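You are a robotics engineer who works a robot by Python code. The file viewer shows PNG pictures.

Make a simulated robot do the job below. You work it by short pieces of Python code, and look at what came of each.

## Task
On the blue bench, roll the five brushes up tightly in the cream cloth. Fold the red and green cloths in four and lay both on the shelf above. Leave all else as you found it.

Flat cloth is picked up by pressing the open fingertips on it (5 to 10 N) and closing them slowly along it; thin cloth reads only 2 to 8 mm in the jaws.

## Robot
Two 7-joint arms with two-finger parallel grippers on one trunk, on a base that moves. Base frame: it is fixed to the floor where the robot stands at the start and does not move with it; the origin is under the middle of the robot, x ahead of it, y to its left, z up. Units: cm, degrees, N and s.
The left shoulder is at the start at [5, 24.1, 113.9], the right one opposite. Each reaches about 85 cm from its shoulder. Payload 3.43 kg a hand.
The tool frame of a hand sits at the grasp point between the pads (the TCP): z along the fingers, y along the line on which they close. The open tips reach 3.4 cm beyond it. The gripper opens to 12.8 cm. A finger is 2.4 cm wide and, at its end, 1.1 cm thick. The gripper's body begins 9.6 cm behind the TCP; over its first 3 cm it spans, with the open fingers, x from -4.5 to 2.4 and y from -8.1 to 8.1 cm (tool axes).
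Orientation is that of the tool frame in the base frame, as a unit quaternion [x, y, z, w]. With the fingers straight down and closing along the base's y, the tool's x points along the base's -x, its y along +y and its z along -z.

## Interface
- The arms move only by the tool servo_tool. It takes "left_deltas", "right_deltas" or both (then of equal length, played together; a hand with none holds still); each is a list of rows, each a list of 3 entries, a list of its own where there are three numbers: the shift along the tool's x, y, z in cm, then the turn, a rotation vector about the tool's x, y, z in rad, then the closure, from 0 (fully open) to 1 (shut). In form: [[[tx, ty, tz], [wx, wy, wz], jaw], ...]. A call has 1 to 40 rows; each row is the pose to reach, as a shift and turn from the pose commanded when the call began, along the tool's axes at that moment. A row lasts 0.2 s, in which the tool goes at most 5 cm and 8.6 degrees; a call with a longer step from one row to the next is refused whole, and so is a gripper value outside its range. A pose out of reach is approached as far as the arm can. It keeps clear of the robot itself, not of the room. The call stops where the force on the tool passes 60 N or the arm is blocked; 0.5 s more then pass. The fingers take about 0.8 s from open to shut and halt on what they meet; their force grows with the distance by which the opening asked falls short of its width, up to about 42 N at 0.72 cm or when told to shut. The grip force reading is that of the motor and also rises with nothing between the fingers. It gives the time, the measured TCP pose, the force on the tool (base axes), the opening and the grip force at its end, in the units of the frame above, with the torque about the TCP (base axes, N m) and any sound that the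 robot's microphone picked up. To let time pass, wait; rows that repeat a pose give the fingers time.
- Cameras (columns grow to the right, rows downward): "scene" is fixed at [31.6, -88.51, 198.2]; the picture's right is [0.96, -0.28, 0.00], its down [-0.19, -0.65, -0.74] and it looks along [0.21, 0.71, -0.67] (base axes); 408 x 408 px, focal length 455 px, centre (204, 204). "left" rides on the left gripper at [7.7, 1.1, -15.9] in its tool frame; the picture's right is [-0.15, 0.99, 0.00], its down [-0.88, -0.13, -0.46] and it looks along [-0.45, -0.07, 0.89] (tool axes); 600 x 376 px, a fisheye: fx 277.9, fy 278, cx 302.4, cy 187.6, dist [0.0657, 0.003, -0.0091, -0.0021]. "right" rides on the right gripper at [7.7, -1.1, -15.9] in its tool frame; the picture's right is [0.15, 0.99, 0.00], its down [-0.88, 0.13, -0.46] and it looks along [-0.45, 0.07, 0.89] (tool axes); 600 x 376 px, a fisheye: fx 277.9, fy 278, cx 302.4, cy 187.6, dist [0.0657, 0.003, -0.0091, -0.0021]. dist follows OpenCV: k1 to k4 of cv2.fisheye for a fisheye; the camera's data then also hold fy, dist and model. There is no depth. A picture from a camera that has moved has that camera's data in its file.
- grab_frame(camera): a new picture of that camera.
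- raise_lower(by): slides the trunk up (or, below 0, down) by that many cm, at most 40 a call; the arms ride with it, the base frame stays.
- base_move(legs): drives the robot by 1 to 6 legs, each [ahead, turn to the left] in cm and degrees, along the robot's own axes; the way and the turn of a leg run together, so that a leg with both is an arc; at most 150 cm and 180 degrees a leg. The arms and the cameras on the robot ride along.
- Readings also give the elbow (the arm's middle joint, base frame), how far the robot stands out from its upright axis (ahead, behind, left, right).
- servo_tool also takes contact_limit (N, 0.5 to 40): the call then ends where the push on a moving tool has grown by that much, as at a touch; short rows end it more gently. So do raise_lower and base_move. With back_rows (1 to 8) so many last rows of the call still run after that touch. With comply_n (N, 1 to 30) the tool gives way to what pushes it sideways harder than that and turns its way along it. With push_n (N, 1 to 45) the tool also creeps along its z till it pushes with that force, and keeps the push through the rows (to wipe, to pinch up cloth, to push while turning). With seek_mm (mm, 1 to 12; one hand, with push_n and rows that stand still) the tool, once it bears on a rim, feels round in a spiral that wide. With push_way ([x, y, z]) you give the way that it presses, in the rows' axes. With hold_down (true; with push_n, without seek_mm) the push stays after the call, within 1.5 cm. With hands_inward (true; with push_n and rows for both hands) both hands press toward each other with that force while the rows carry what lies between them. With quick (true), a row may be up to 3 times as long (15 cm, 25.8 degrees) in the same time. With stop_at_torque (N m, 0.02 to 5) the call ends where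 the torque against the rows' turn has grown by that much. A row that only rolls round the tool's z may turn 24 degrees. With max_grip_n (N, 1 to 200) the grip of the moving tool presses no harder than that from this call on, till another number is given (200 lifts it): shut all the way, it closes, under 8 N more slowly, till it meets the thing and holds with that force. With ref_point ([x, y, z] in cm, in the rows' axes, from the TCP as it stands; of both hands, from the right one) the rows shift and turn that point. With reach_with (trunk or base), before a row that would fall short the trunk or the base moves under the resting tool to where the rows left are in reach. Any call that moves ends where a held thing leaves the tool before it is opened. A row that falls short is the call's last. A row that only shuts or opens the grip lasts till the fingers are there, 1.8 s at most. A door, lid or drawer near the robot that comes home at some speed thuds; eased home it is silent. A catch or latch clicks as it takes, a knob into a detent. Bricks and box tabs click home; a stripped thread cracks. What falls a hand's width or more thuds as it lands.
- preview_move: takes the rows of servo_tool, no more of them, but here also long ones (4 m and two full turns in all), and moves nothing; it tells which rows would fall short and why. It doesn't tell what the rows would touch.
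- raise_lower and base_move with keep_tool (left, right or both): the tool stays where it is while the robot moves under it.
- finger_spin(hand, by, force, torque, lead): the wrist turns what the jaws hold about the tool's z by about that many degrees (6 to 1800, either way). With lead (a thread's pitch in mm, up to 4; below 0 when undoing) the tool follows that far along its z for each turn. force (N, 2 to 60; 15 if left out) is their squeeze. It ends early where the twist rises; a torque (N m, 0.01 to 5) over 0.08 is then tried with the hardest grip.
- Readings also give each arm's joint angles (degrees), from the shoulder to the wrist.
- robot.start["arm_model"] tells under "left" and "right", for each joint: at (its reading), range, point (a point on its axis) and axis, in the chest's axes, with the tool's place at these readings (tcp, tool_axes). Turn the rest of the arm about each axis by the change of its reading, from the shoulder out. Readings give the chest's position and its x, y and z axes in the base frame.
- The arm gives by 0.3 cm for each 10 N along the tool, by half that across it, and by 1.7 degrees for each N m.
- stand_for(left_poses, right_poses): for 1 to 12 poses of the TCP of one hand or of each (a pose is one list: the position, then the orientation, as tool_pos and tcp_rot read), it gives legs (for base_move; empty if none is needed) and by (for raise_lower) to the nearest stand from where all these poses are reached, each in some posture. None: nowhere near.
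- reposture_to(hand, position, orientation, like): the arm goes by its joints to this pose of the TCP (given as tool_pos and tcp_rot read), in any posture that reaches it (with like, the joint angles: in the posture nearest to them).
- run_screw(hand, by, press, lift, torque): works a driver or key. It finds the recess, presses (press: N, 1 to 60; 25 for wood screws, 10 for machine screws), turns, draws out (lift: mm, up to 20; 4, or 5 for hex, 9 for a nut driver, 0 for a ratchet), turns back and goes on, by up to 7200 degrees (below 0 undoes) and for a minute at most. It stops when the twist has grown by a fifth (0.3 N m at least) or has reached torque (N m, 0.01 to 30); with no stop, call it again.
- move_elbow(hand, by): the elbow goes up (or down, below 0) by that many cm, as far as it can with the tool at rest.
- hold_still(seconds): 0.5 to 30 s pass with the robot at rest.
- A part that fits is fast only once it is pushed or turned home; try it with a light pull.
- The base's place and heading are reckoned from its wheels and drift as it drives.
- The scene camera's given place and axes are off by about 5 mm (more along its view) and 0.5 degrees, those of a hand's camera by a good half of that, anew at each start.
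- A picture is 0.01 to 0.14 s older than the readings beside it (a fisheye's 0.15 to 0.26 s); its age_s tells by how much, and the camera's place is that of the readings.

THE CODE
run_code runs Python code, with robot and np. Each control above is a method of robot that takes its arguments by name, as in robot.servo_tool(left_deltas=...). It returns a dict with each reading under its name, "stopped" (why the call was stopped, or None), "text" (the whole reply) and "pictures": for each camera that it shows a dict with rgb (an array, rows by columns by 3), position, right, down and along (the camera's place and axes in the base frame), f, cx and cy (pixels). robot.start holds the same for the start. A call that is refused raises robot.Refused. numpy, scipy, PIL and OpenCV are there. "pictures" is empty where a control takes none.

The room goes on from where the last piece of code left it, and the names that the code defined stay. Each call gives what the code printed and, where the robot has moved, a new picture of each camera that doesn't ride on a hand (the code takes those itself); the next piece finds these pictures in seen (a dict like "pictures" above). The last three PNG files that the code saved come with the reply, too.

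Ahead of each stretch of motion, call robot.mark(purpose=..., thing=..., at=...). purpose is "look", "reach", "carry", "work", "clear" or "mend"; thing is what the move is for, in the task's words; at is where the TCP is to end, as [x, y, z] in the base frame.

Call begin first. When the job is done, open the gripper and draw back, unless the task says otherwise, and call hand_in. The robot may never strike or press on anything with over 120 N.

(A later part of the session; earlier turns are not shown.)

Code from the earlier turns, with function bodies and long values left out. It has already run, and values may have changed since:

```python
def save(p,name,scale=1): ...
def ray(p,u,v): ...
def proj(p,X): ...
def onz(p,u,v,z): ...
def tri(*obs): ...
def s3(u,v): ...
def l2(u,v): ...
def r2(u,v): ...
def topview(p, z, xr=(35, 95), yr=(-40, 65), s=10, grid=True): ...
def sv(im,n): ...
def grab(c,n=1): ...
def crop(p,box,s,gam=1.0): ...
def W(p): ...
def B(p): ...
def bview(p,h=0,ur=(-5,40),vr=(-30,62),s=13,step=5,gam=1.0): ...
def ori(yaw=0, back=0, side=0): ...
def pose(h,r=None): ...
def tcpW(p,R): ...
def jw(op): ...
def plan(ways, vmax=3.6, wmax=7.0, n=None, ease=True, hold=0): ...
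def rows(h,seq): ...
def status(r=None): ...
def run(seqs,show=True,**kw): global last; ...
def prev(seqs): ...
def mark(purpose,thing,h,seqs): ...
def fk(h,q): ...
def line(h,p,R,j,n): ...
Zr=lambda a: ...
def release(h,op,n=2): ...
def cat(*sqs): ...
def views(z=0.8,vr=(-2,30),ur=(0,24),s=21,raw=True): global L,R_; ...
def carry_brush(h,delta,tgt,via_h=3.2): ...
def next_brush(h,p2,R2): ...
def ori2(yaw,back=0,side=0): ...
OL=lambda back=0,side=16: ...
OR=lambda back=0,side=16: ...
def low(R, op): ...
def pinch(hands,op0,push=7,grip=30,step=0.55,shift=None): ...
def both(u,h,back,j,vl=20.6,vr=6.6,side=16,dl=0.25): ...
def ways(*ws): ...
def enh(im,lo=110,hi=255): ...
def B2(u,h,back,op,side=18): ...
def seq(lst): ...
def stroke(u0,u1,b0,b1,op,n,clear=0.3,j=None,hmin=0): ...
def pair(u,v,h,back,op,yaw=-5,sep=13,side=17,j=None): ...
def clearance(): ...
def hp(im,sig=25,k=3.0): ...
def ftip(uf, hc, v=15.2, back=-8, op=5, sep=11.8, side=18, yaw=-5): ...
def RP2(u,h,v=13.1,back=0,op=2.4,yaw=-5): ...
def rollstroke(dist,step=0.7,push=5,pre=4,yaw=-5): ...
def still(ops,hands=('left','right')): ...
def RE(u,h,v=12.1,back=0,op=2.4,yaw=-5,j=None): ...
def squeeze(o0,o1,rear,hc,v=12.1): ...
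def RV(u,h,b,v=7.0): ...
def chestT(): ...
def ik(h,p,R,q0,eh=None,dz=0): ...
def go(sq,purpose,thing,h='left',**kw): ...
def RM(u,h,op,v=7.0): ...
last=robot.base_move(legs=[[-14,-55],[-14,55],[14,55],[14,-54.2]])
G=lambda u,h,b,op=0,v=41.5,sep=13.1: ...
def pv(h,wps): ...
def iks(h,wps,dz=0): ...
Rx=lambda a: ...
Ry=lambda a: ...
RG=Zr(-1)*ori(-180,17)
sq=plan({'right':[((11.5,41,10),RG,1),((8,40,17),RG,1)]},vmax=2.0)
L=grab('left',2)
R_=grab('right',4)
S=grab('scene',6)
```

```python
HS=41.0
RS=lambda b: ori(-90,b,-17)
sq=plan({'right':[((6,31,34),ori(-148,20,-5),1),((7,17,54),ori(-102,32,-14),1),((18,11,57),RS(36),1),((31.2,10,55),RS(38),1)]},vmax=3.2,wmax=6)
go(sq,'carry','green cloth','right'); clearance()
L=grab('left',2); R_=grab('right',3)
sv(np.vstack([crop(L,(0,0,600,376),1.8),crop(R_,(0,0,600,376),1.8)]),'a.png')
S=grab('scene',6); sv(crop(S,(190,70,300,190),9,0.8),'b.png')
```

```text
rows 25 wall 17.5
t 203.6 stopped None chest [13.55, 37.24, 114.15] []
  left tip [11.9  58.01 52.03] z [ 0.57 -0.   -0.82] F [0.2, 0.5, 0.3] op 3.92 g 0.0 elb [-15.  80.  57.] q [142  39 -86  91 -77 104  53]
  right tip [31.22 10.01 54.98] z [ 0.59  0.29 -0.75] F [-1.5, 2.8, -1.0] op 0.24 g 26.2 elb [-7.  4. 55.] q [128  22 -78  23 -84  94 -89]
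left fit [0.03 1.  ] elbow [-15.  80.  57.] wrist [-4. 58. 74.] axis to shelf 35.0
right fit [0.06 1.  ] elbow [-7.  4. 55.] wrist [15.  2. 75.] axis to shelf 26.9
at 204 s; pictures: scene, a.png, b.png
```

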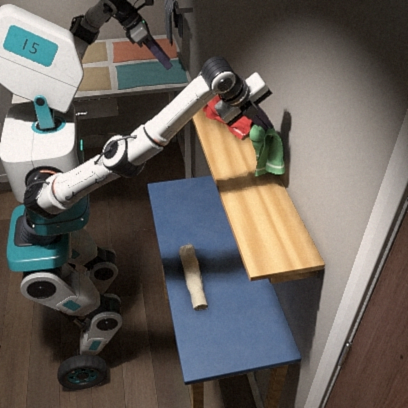

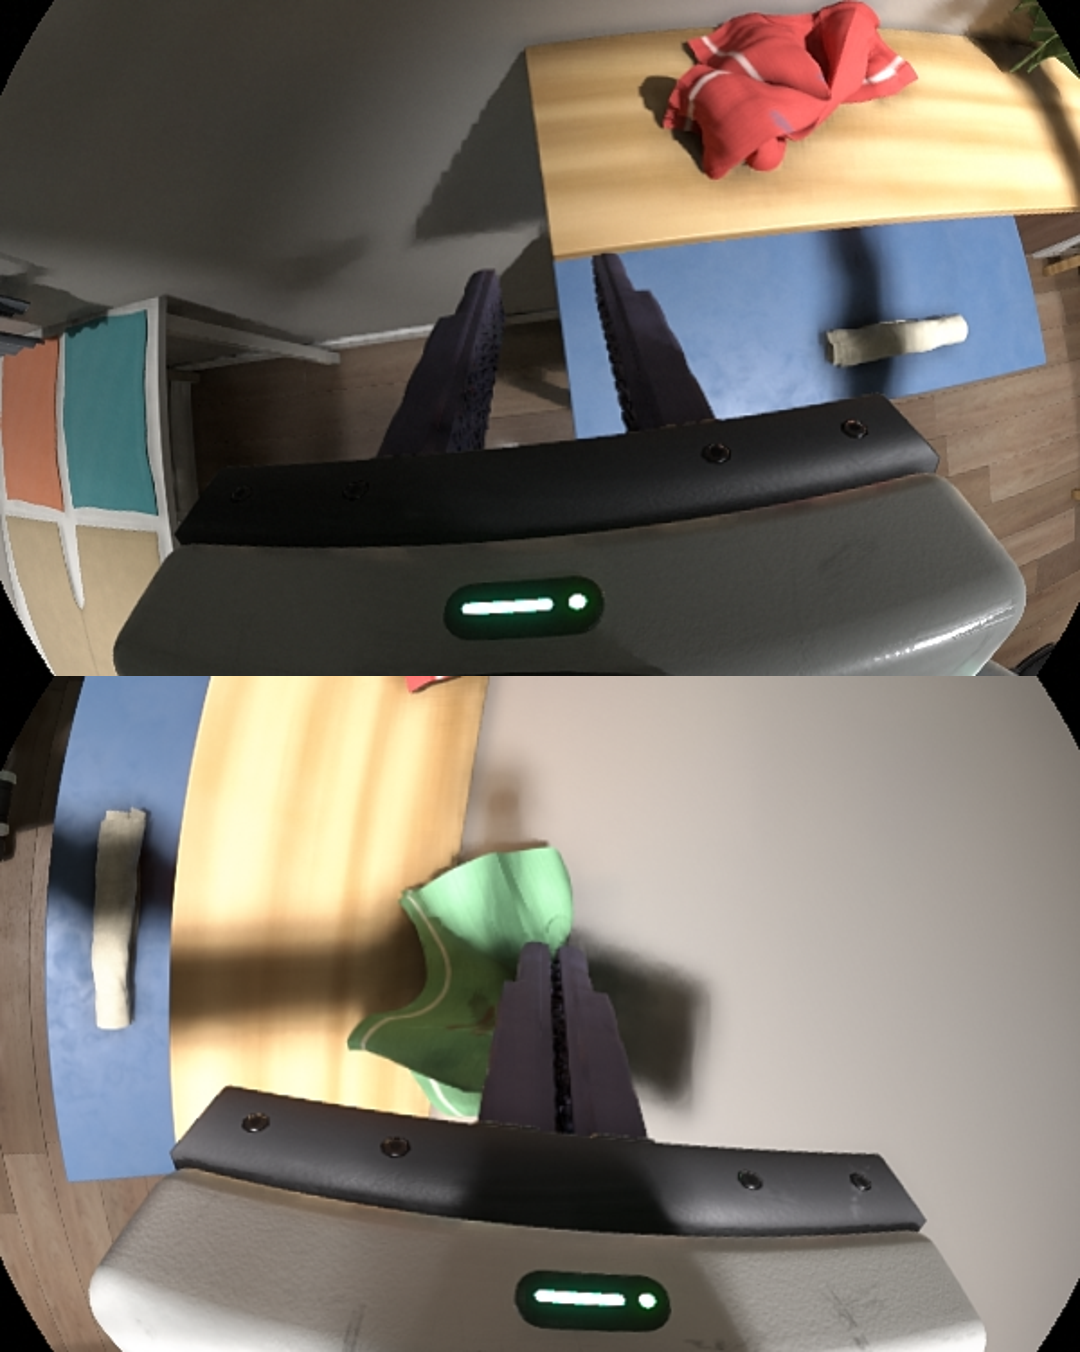

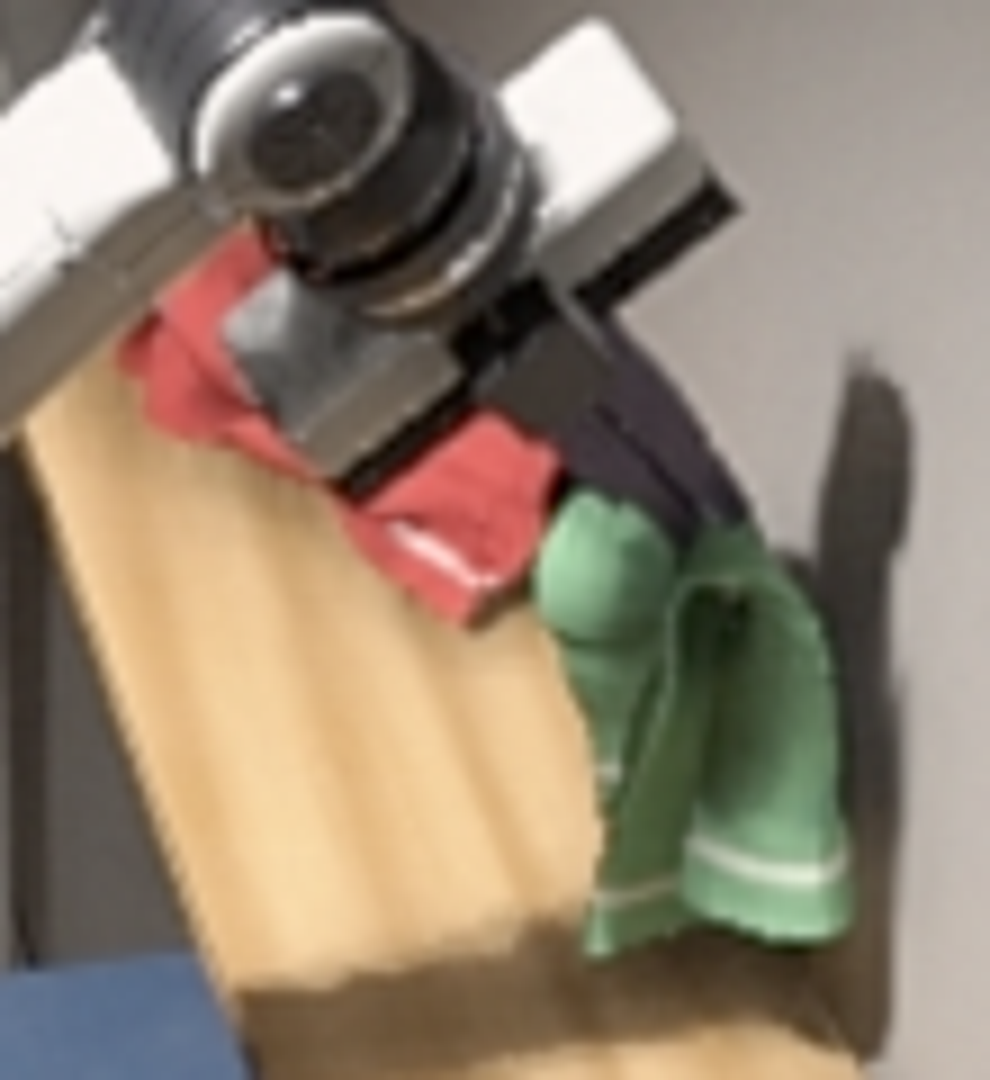

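```python
sq=plan({'right':[((29.6,10,53.2),RS(43),1),((26.5,10,50.6),RS(45),1),((24,10,47.8),RS(45),1)]},vmax=1.4,wmax=4)
go(sq,'carry','green cloth','right')
R_=grab('right',3)
sv(crop(R_,(100,30,450,270),3),'a.png')
S=grab('scene',6); sv(crop(S,(200,90,300,190),9,0.8),'b.png')
```

```text
rows 10 wall 7.6
t 206.6 stopped None chest [13.56, 37.26, 114.18] []
  left tip [11.92 58.05 52.02] z [ 0.57  0.   -0.82] F [0.3, -0.2, 0.2] op 3.92 g 0.2 elb [-15.  80.  57.] q [142  39 -86  91 -77 104  53]
  right tip [24.   10.04 47.82] z [ 0.68  0.3  -0.67] F [-1.0, 1.6, 0.2] op 0.24 g 26.2 elb [-14. -10.  47.] q [120  56 -78  85 -83  81 -62]
at 207 s; pictures: scene, a.png, b.png
```

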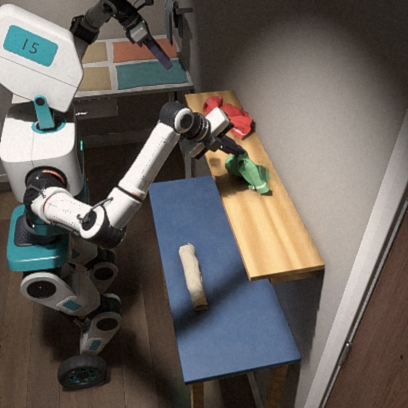

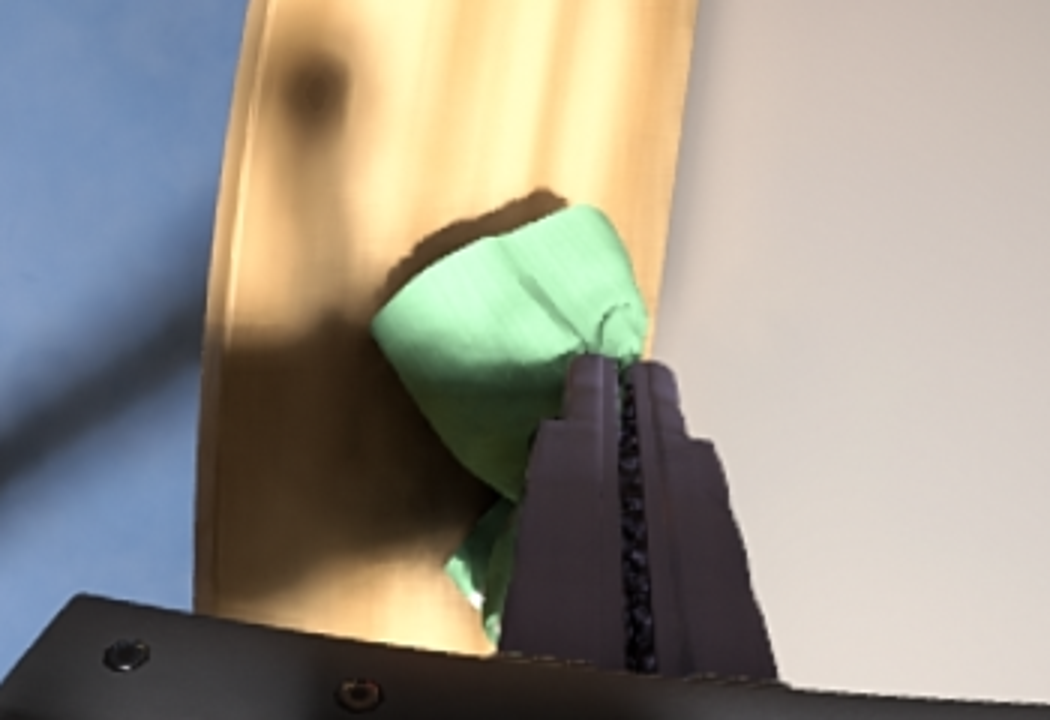

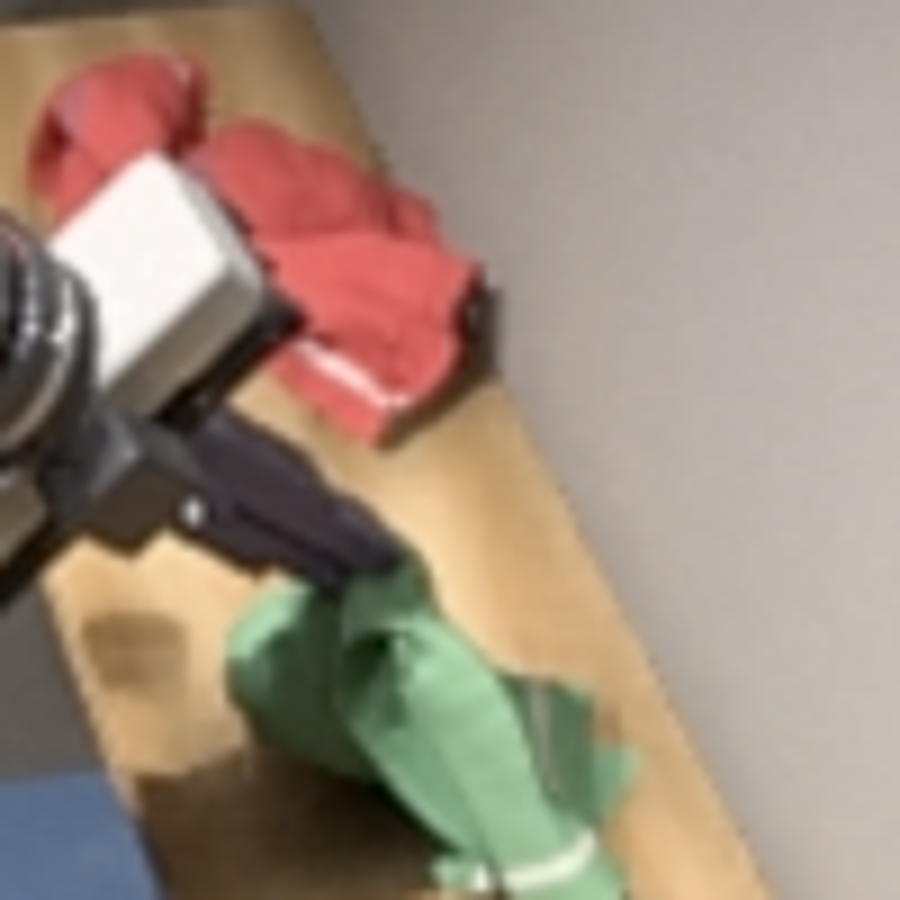

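```python
sq=plan({'right':[((21.8,10,45.0),RS(45),1),((20.2,10,43.1),RS(44),1)]},vmax=1.4,wmax=4)
go(sq,'carry','green cloth','right')
R_=grab('right',3)
sv(crop(R_,(100,30,450,270),3),'a.png')
S=grab('scene',6); sv(crop(S,(200,120,300,220),9,0.8),'b.png')
```

```text
rows 7 wall 5.8
t 208.4 stopped None chest [13.55, 37.26, 114.18] []
  left tip [11.91 58.06 52.02] z [ 0.57  0.   -0.82] F [-0.1, -0.1, 0.2] op 3.92 g 0.0 elb [-15.  80.  57.] q [142  39 -86  91 -77 104  53]
  right tip [20.21 10.03 43.16] z [ 0.67  0.29 -0.69] F [-0.8, 1.5, -0.3] op 0.24 g 26.3 elb [-17. -13.  44.] q [117  65 -77 100 -84  79 -57]
at 208 s; pictures: scene, a.png, b.png
```

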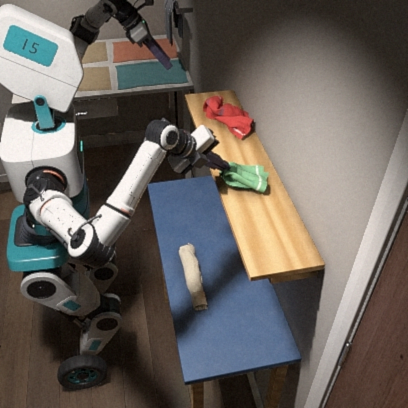

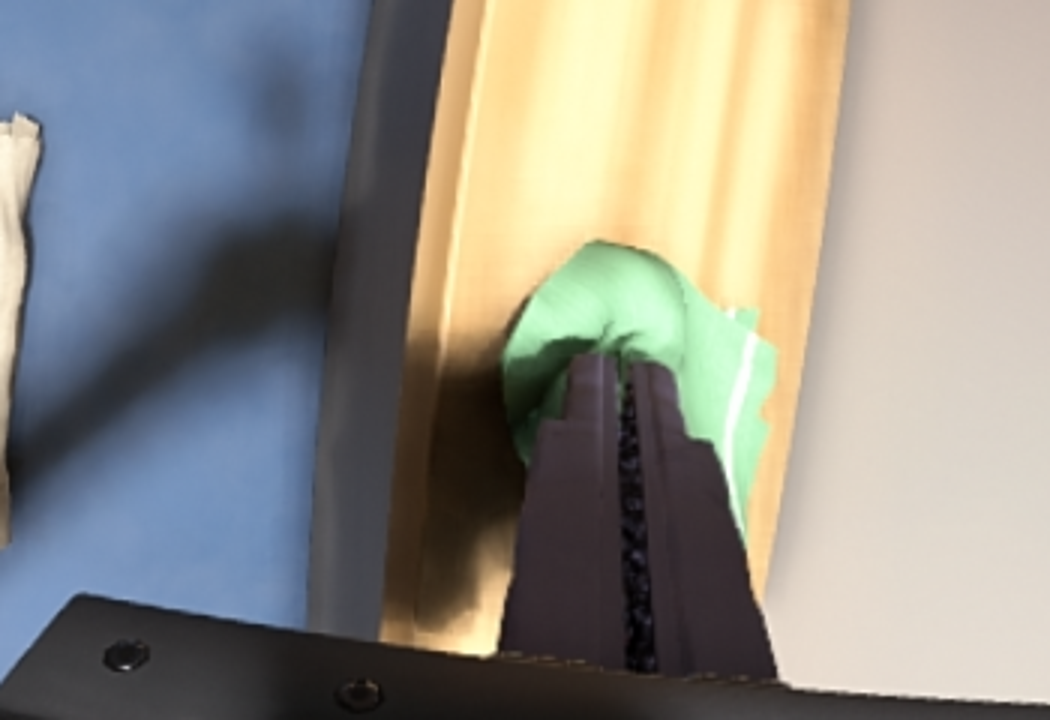

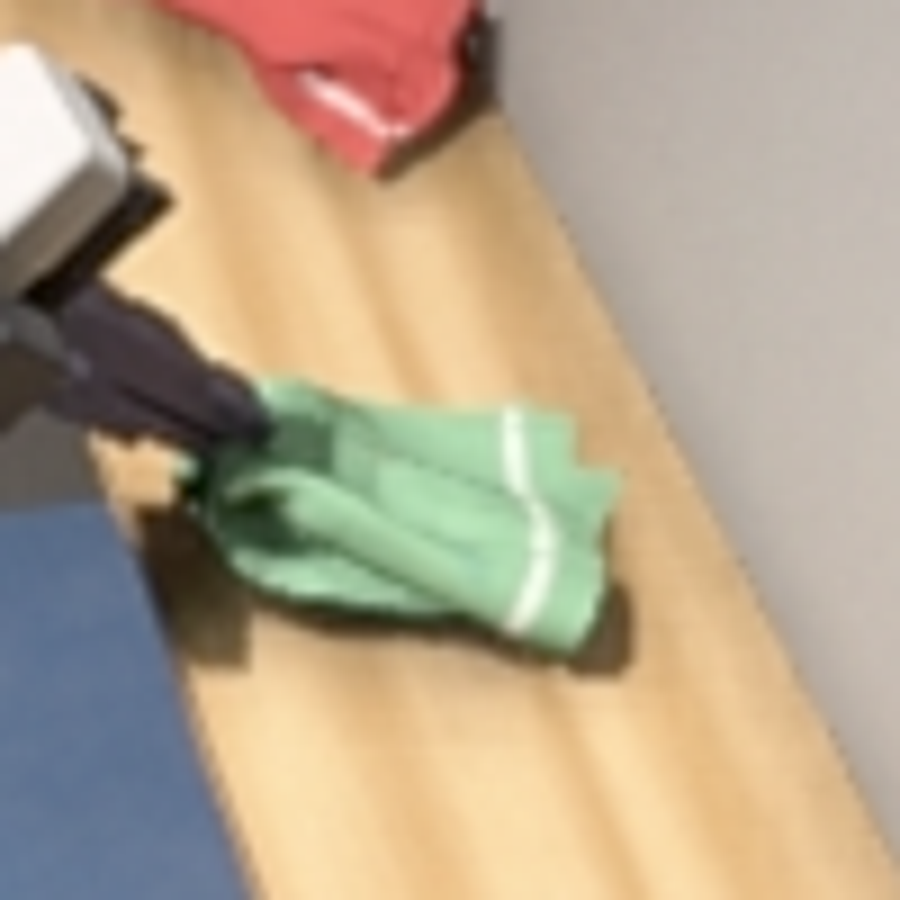

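```python
robot.mark(purpose='clear',thing='green cloth',at=list(tcpW((19,12,52),RS(25)).round(1)))
run({'right':[(np.array([20.4,10,43.6]),RS(44),jw(2.0))]},show=False)
sq=plan({'right':[((18.2,9.4,45.6),RS(42),jw(2.4)),((17.5,11,52),RS(25),jw(3))]},vmax=2.0)
go(sq,'clear','green cloth','right')
R_=grab('right',3)
sv(np.hstack([crop(R_,(130,30,480,270),2.4),bview(R_,41.6,vr=(-2,22),ur=(12,36),s=24,step=2)]),'a.png')
S=grab('scene',6); sv(crop(S,(200,120,300,220),9,0.8),'b.png')
```

```text
rows 8 wall 3.2
t 211.4 stopped None chest [13.55, 37.26, 114.21] []
  left tip [11.9  58.04 52.03] z [ 0.57  0.   -0.82] F [-0.1, -0.5, -0.5] op 3.92 g 0.1 elb [-15.  80.  57.] q [142  39 -86  91 -77 104  53]
  right tip [17.5  11.03 52.06] z [ 0.4   0.3  -0.87] F [-0.1, 0.4, 0.1] op 3.04 g 0.1 elb [-12.  -5.  53.] q [130  42 -78  62 -73 107 -62]
at 211 s; pictures: scene, a.png, b.png
```

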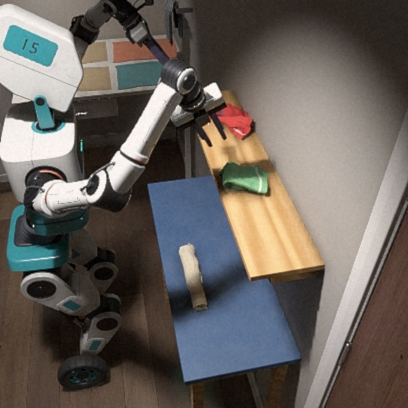

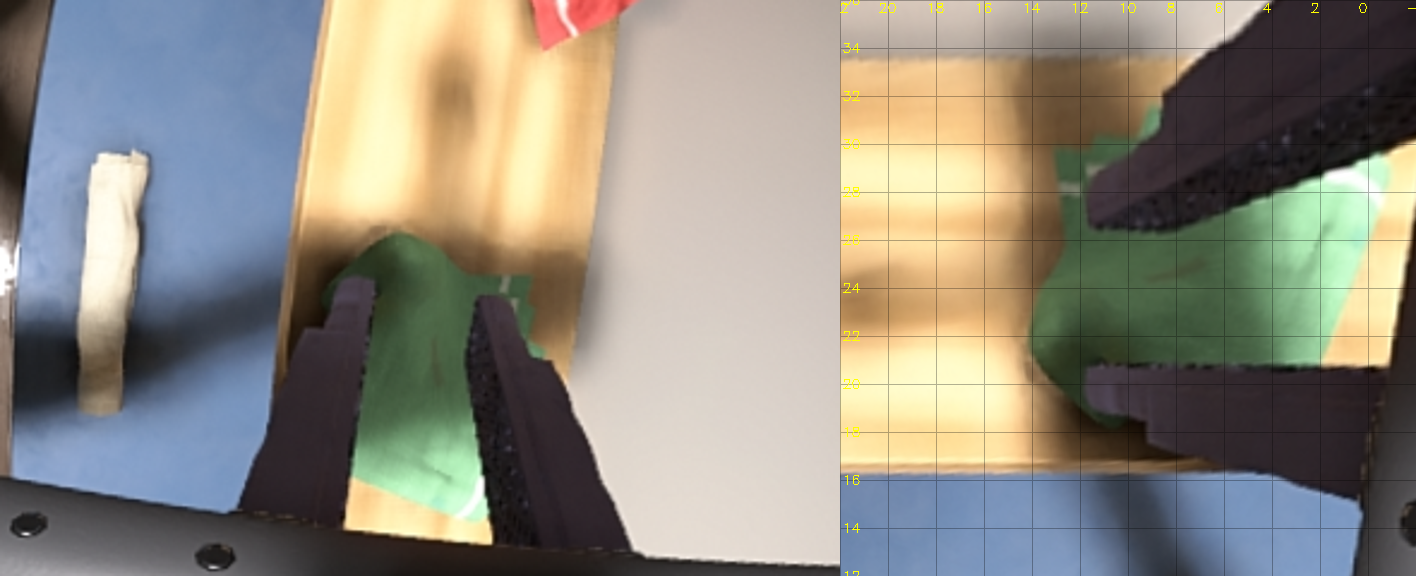

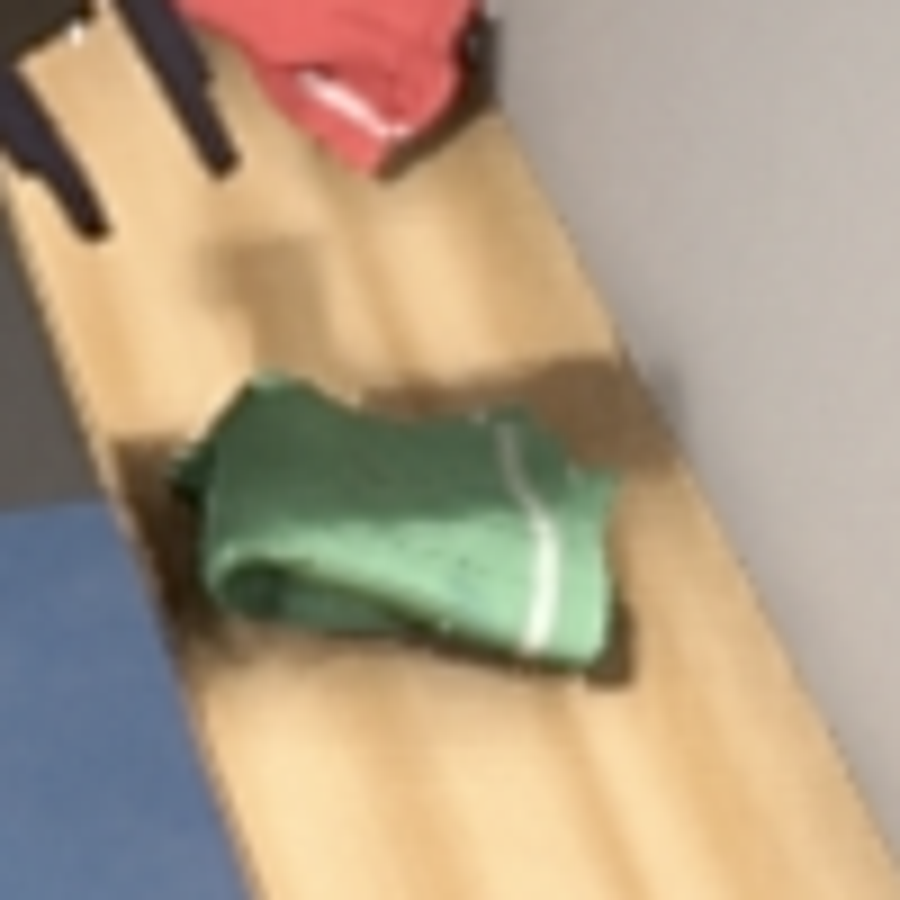

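```python
robot.mark(purpose='look',thing='green cloth',at=list(tcpW((21,9,54),RS(25)).round(1)))
sq=plan({'right':[((20,9,54),ori(-90,22,-17),0)]},vmax=2.0,hold=1); run(sq)
R_=grab('right',5)
sv(np.hstack([crop(R_,(200,60,400,260),4,0.8),bview(R_,41.6,vr=(-4,21),ur=(12,37),s=32,step=2,gam=0.8)]),'a.png')
S=grab('scene',8); sv(crop(S,(210,150,280,205),15,0.8),'b.png')
L=grab('left',5); sv(crop(L,(520,0,600,110),8,0.8),'c.png')
```

```text
rows 5 wall 0.7
t 212.7 stopped None chest [13.55, 37.26, 114.21] []
  left tip [11.91 58.05 52.03] z [ 0.57  0.   -0.82] F [-0.2, -0.5, -0.4] op 3.92 g 0.1 elb [-15.  80.  57.] q [142  39 -86  91 -77 104  53]
  right tip [19.97  8.91 53.92] z [ 0.36  0.29 -0.89] F [-0.8, 1.3, -0.7] op 12.81 g 0.0 elb [-10.  -1.  56.] q [132  32 -80  40 -76 112 -75]
at 213 s; pictures: scene, a.png, b.png, c.png
```

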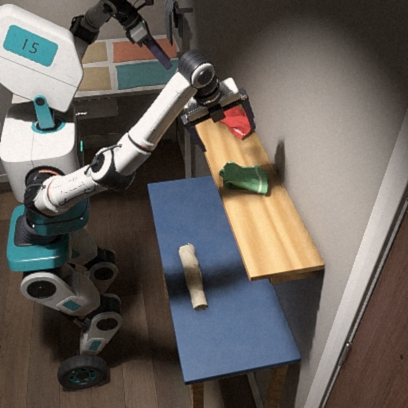

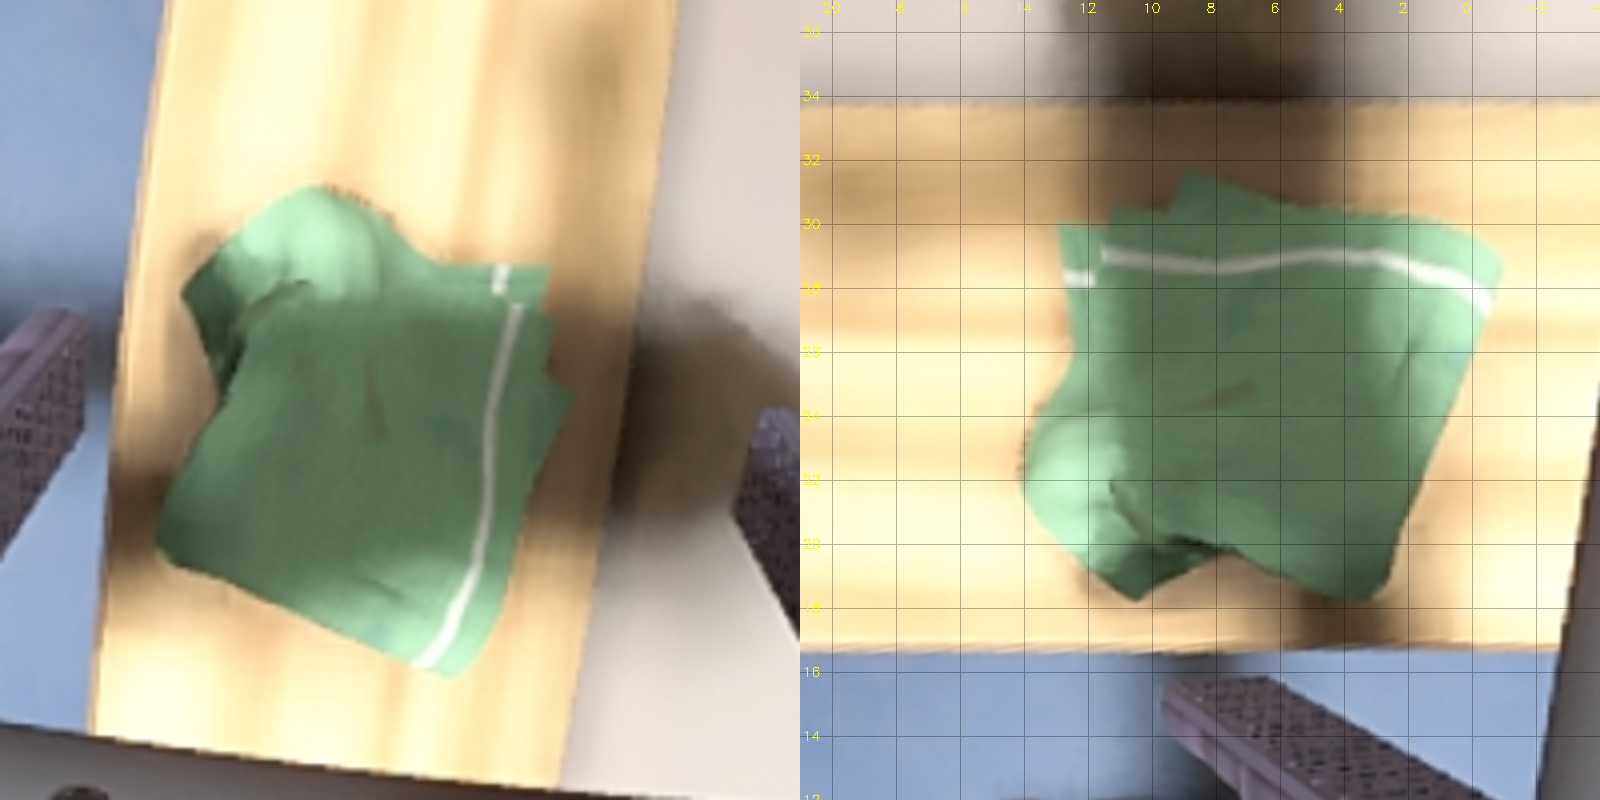

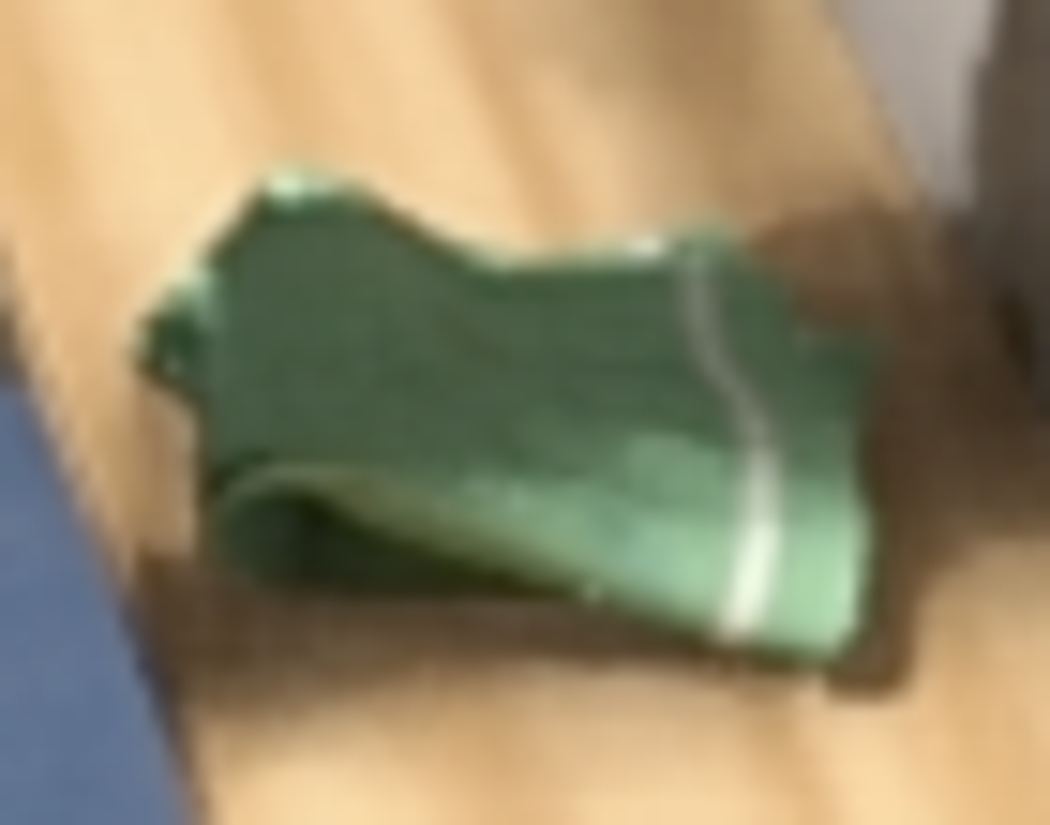

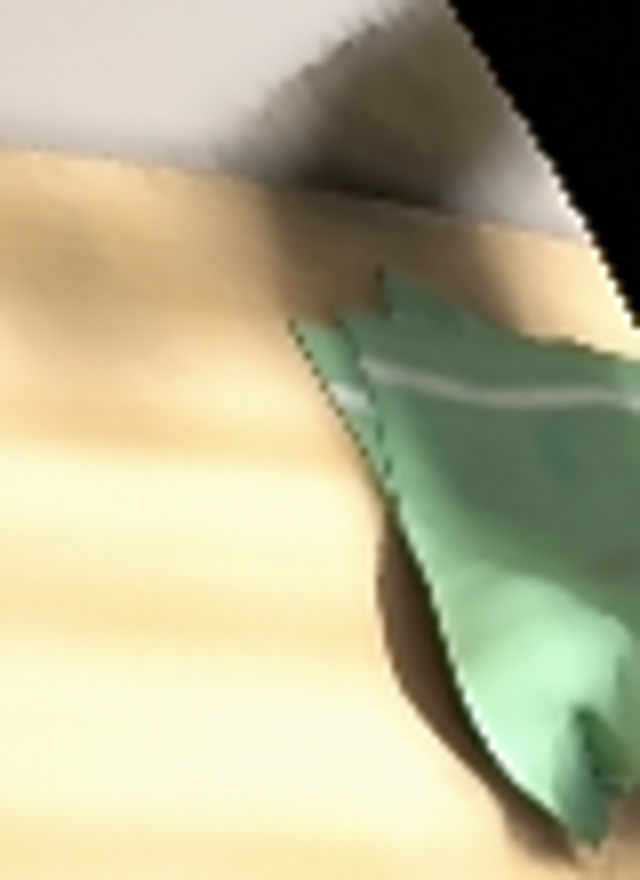

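```python
sq=plan({'right':[((17,20,54),ori(-140,30,-8),jw(4)),((17,27,52),ori(-180,35),jw(3))]},vmax=2.5)
go(sq,'reach','red cloth','right')
R_=grab('right',5); L=grab('left',5); S=grab('scene',6)
sv(crop(L,(350,0,530,120),7,0.9),'a.png')
uv=proj(R_,W([28,37,42]))[0]; print(uv)
sv(crop(R_,(90,0,390,180),4.4,0.9),'b.png')
sv(crop(S,(190,80,270,150),12,0.9),'c.png')
```

```text
rows 15 wall 2.4
t 216.2 stopped None chest [13.56, 37.28, 114.1] []
  left tip [11.92 58.07 52.02] z [ 0.57  0.   -0.82] F [-0.8, -0.4, -0.3] op 3.92 g 0.0 elb [-15.  80.  57.] q [142  39 -86  90 -77 104  53]
  right tip [17.06 27.1  51.98] z [ 0.57 -0.   -0.82] F [-0.4, 0.2, 0.3] op 3.01 g 0.1 elb [-11.   4.  59.] q [138  22 -88  76 -79 100  54]
[224.11  82.84]
at 216 s; pictures: scene, a.png, b.png, c.png
```

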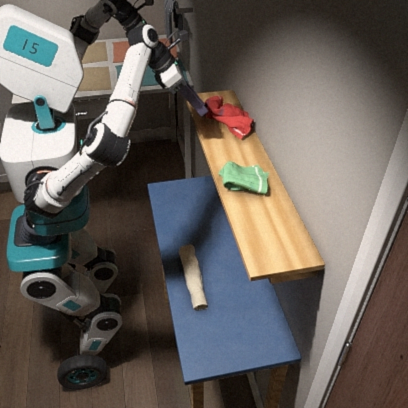

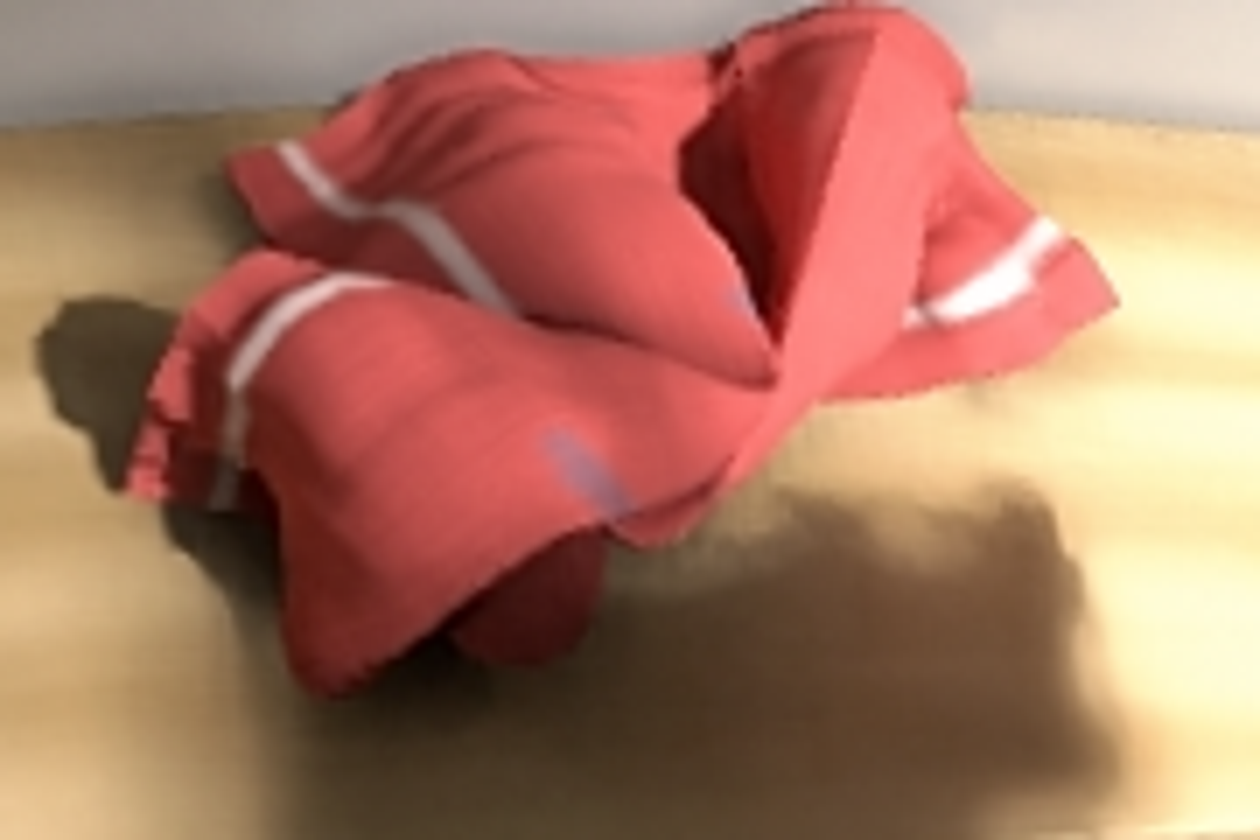

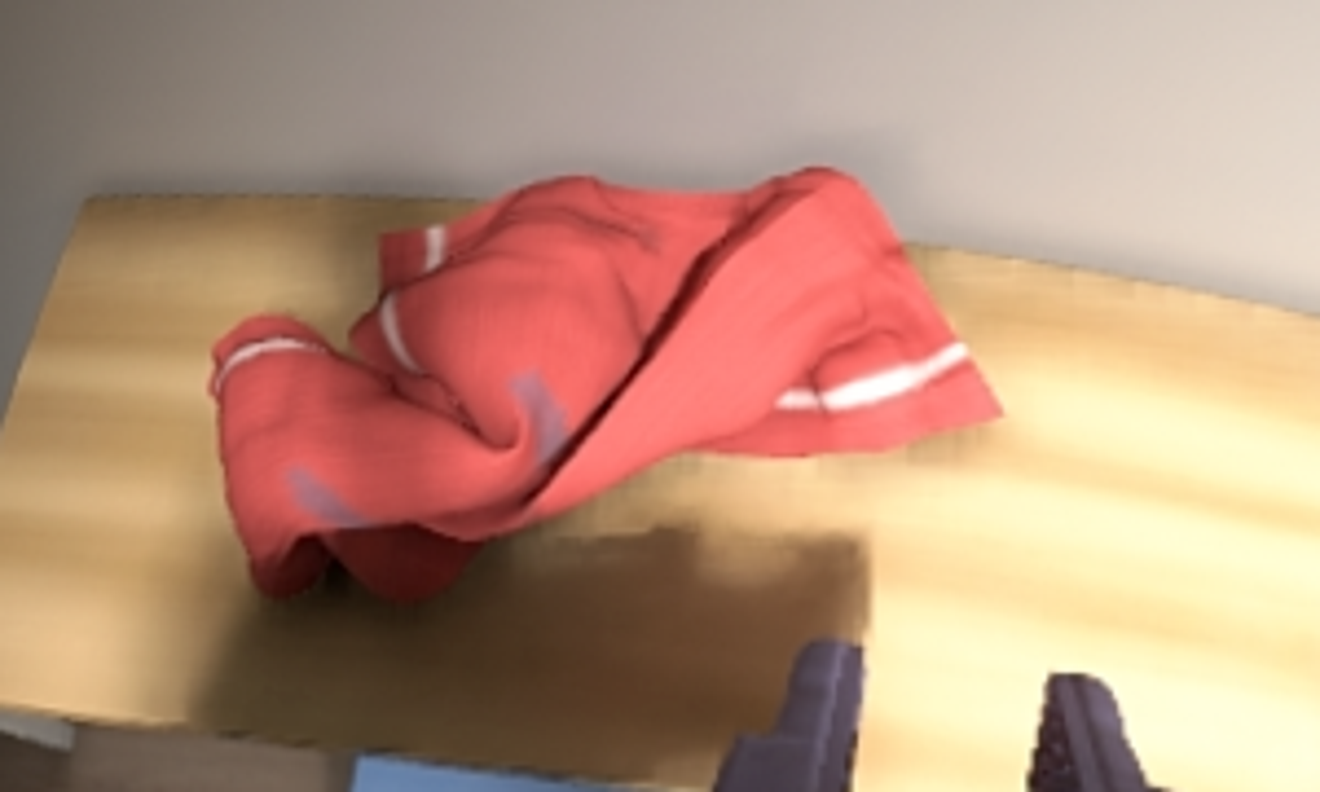

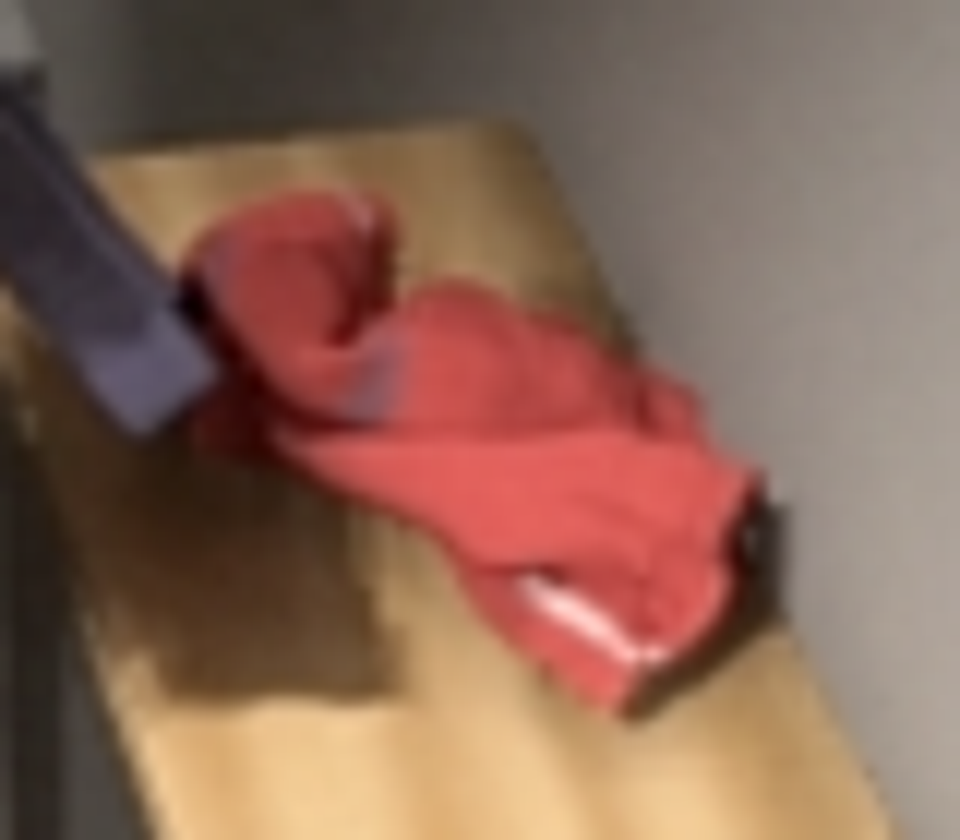

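```python
status()
L=grab('left',3); R_=grab('right',3); S=grab('scene',3)
from PIL import Image
a=np.vstack([L['rgb'],R_['rgb']])
Image.fromarray(a).resize((1200,1504),Image.LANCZOS).save('a.png')
Image.fromarray(S['rgb']).resize((1224,1224),Image.LANCZOS).save('b.png')
```

```text
t 216.2 stopped None chest [13.56, 37.28, 114.1] []
  left tip [11.92 58.07 52.02] z [ 0.57  0.   -0.82] F [-0.8, -0.4, -0.3] op 3.92 g 0.0 elb [-15.  80.  57.] q [142  39 -86  90 -77 104  53]
  right tip [17.06 27.1  51.98] z [ 0.57 -0.   -0.82] F [-0.4, 0.2, 0.3] op 3.01 g 0.1 elb [-11.   4.  59.] q [138  22 -88  76 -79 100  54]
at 216 s; pictures: a.png, b.png
```

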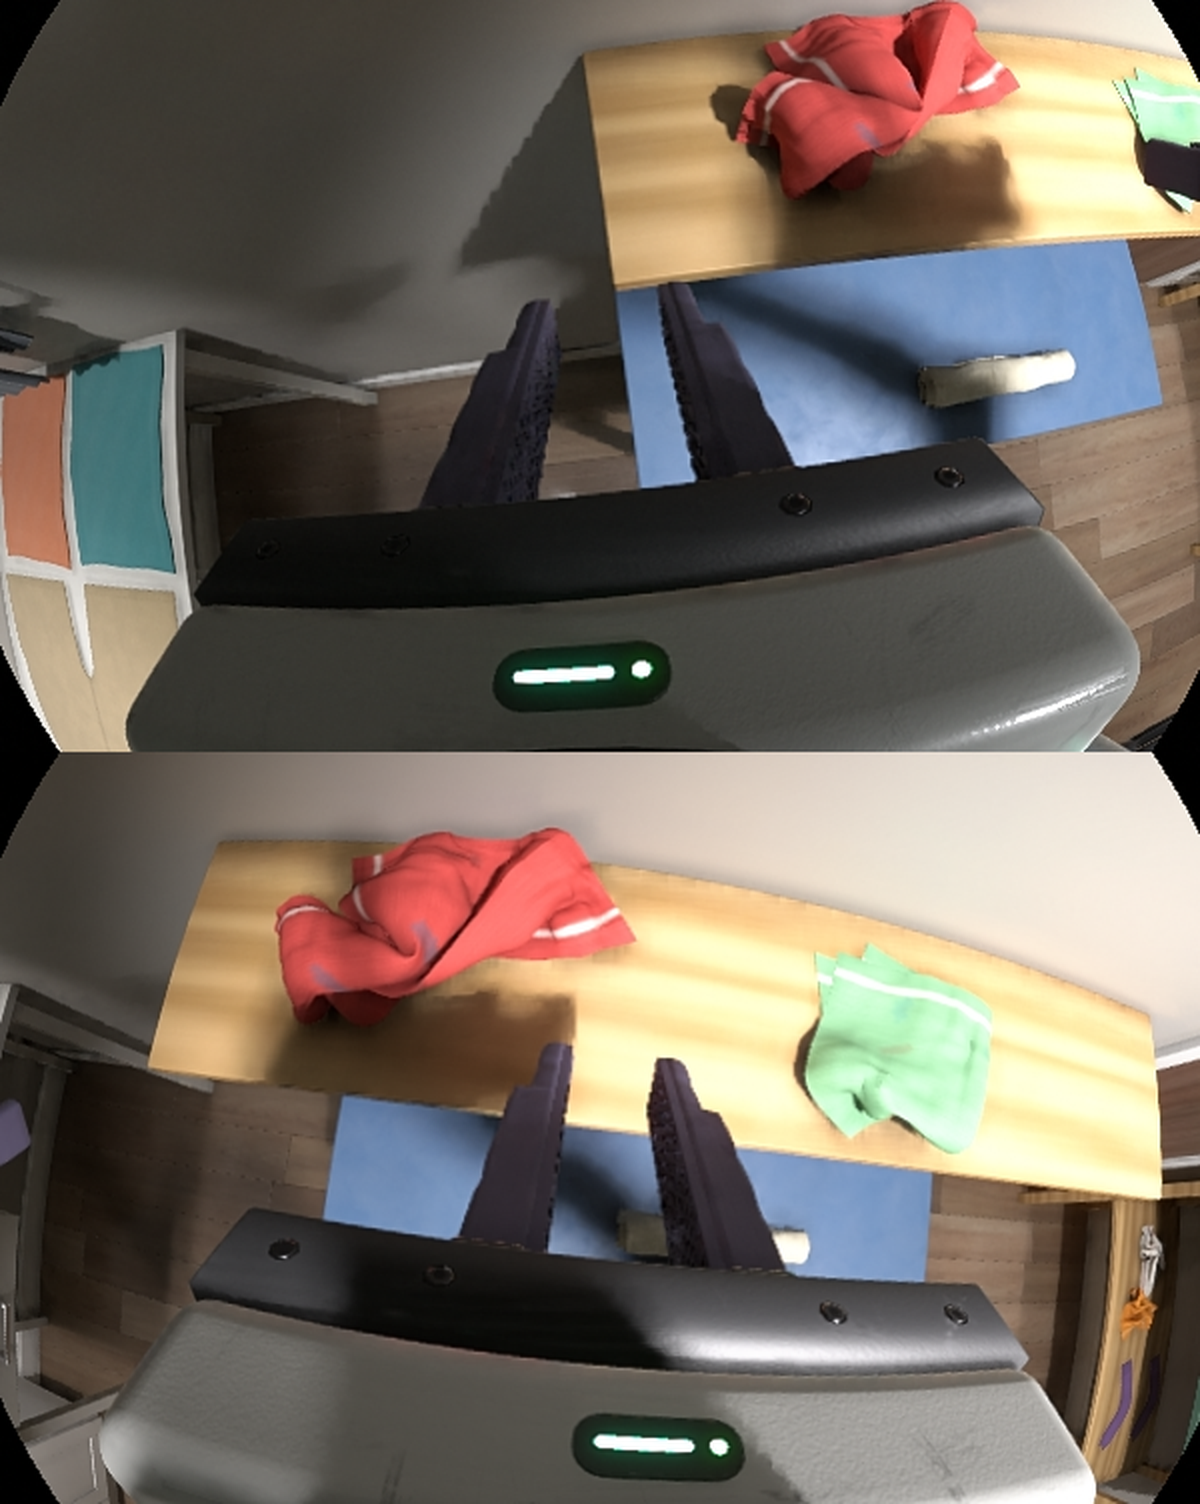

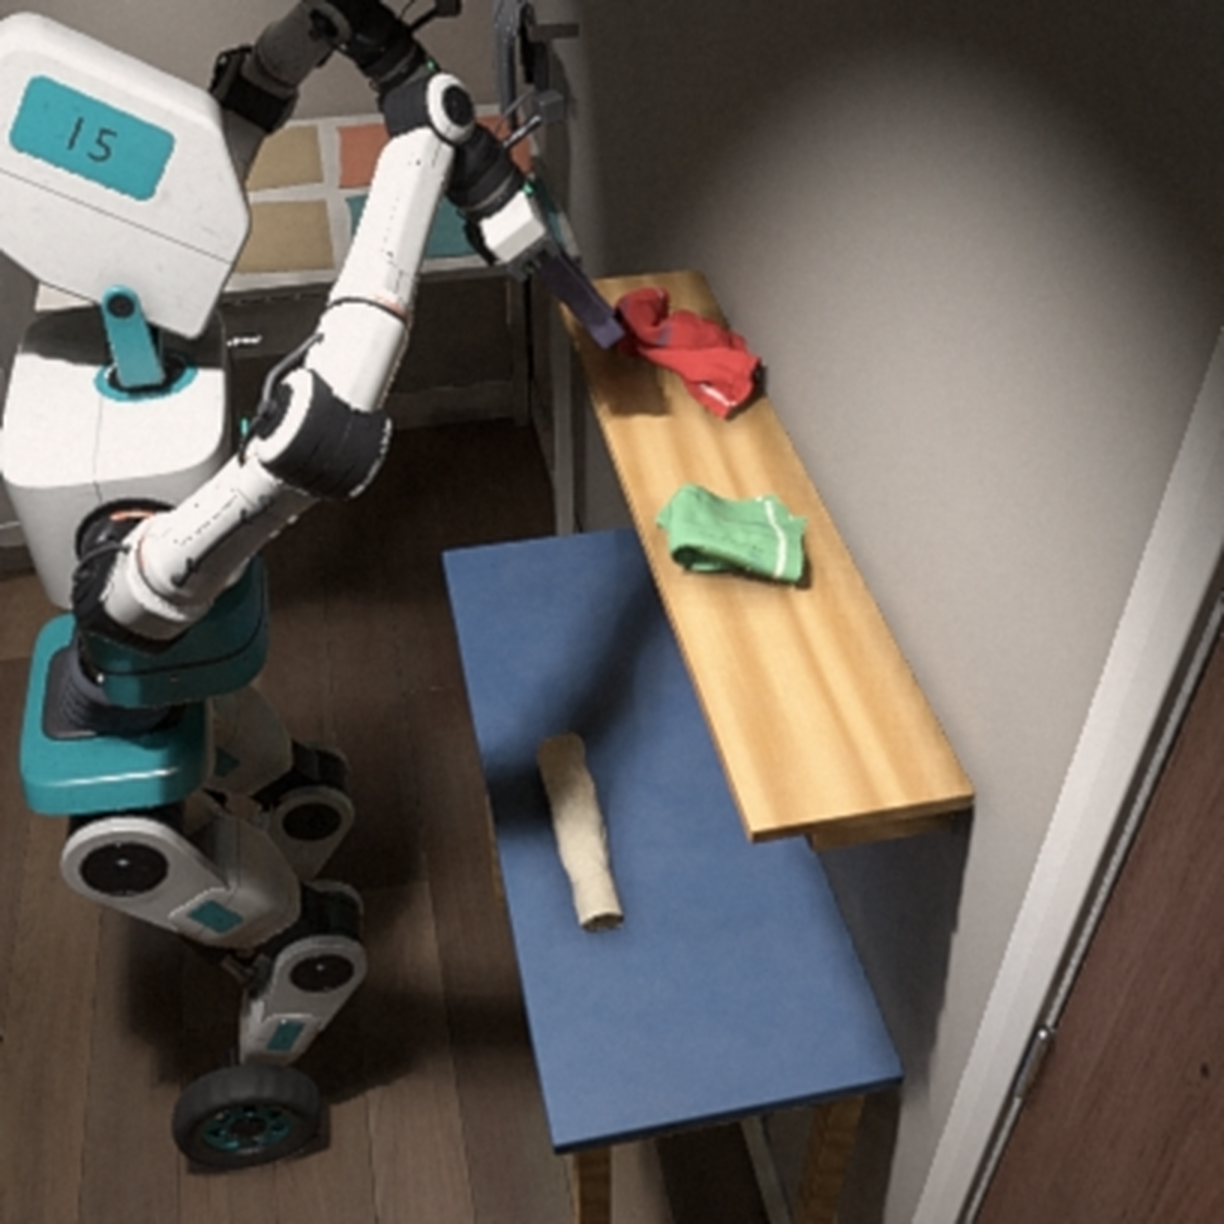

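```python
L=grab('left',6); R_=grab('right',6); S=grab('scene',6)
sv(crop(L,(350,0,530,110),7,1.15),'a.png'); sv(crop(R_,(125,25,330,150),6,1.15),'b.png'); sv(crop(S,(190,80,270,150),12,0.9),'c.png')
def PL(x,y): return (L,350+x/7-0.5,y/7-0.5)
def PR0(x,y): return (R_,90+x/4.4-0.5,y/4.4-0.5)
def PS(x,y): return (S,190+x/12-0.5,80+y/12-0.5)
print(tri(PL(1120,302),PR0(1003,415)), tri(PL(225,160),PR0(380,236)))
```

```text
(array([ 76.5 ,  19.64, 117.77]), [0.2, 0.2]) (array([ 82.08,  38.95, 117.58]), [0.24, 0.24])
at 216 s; pictures: a.png, b.png, c.png
```

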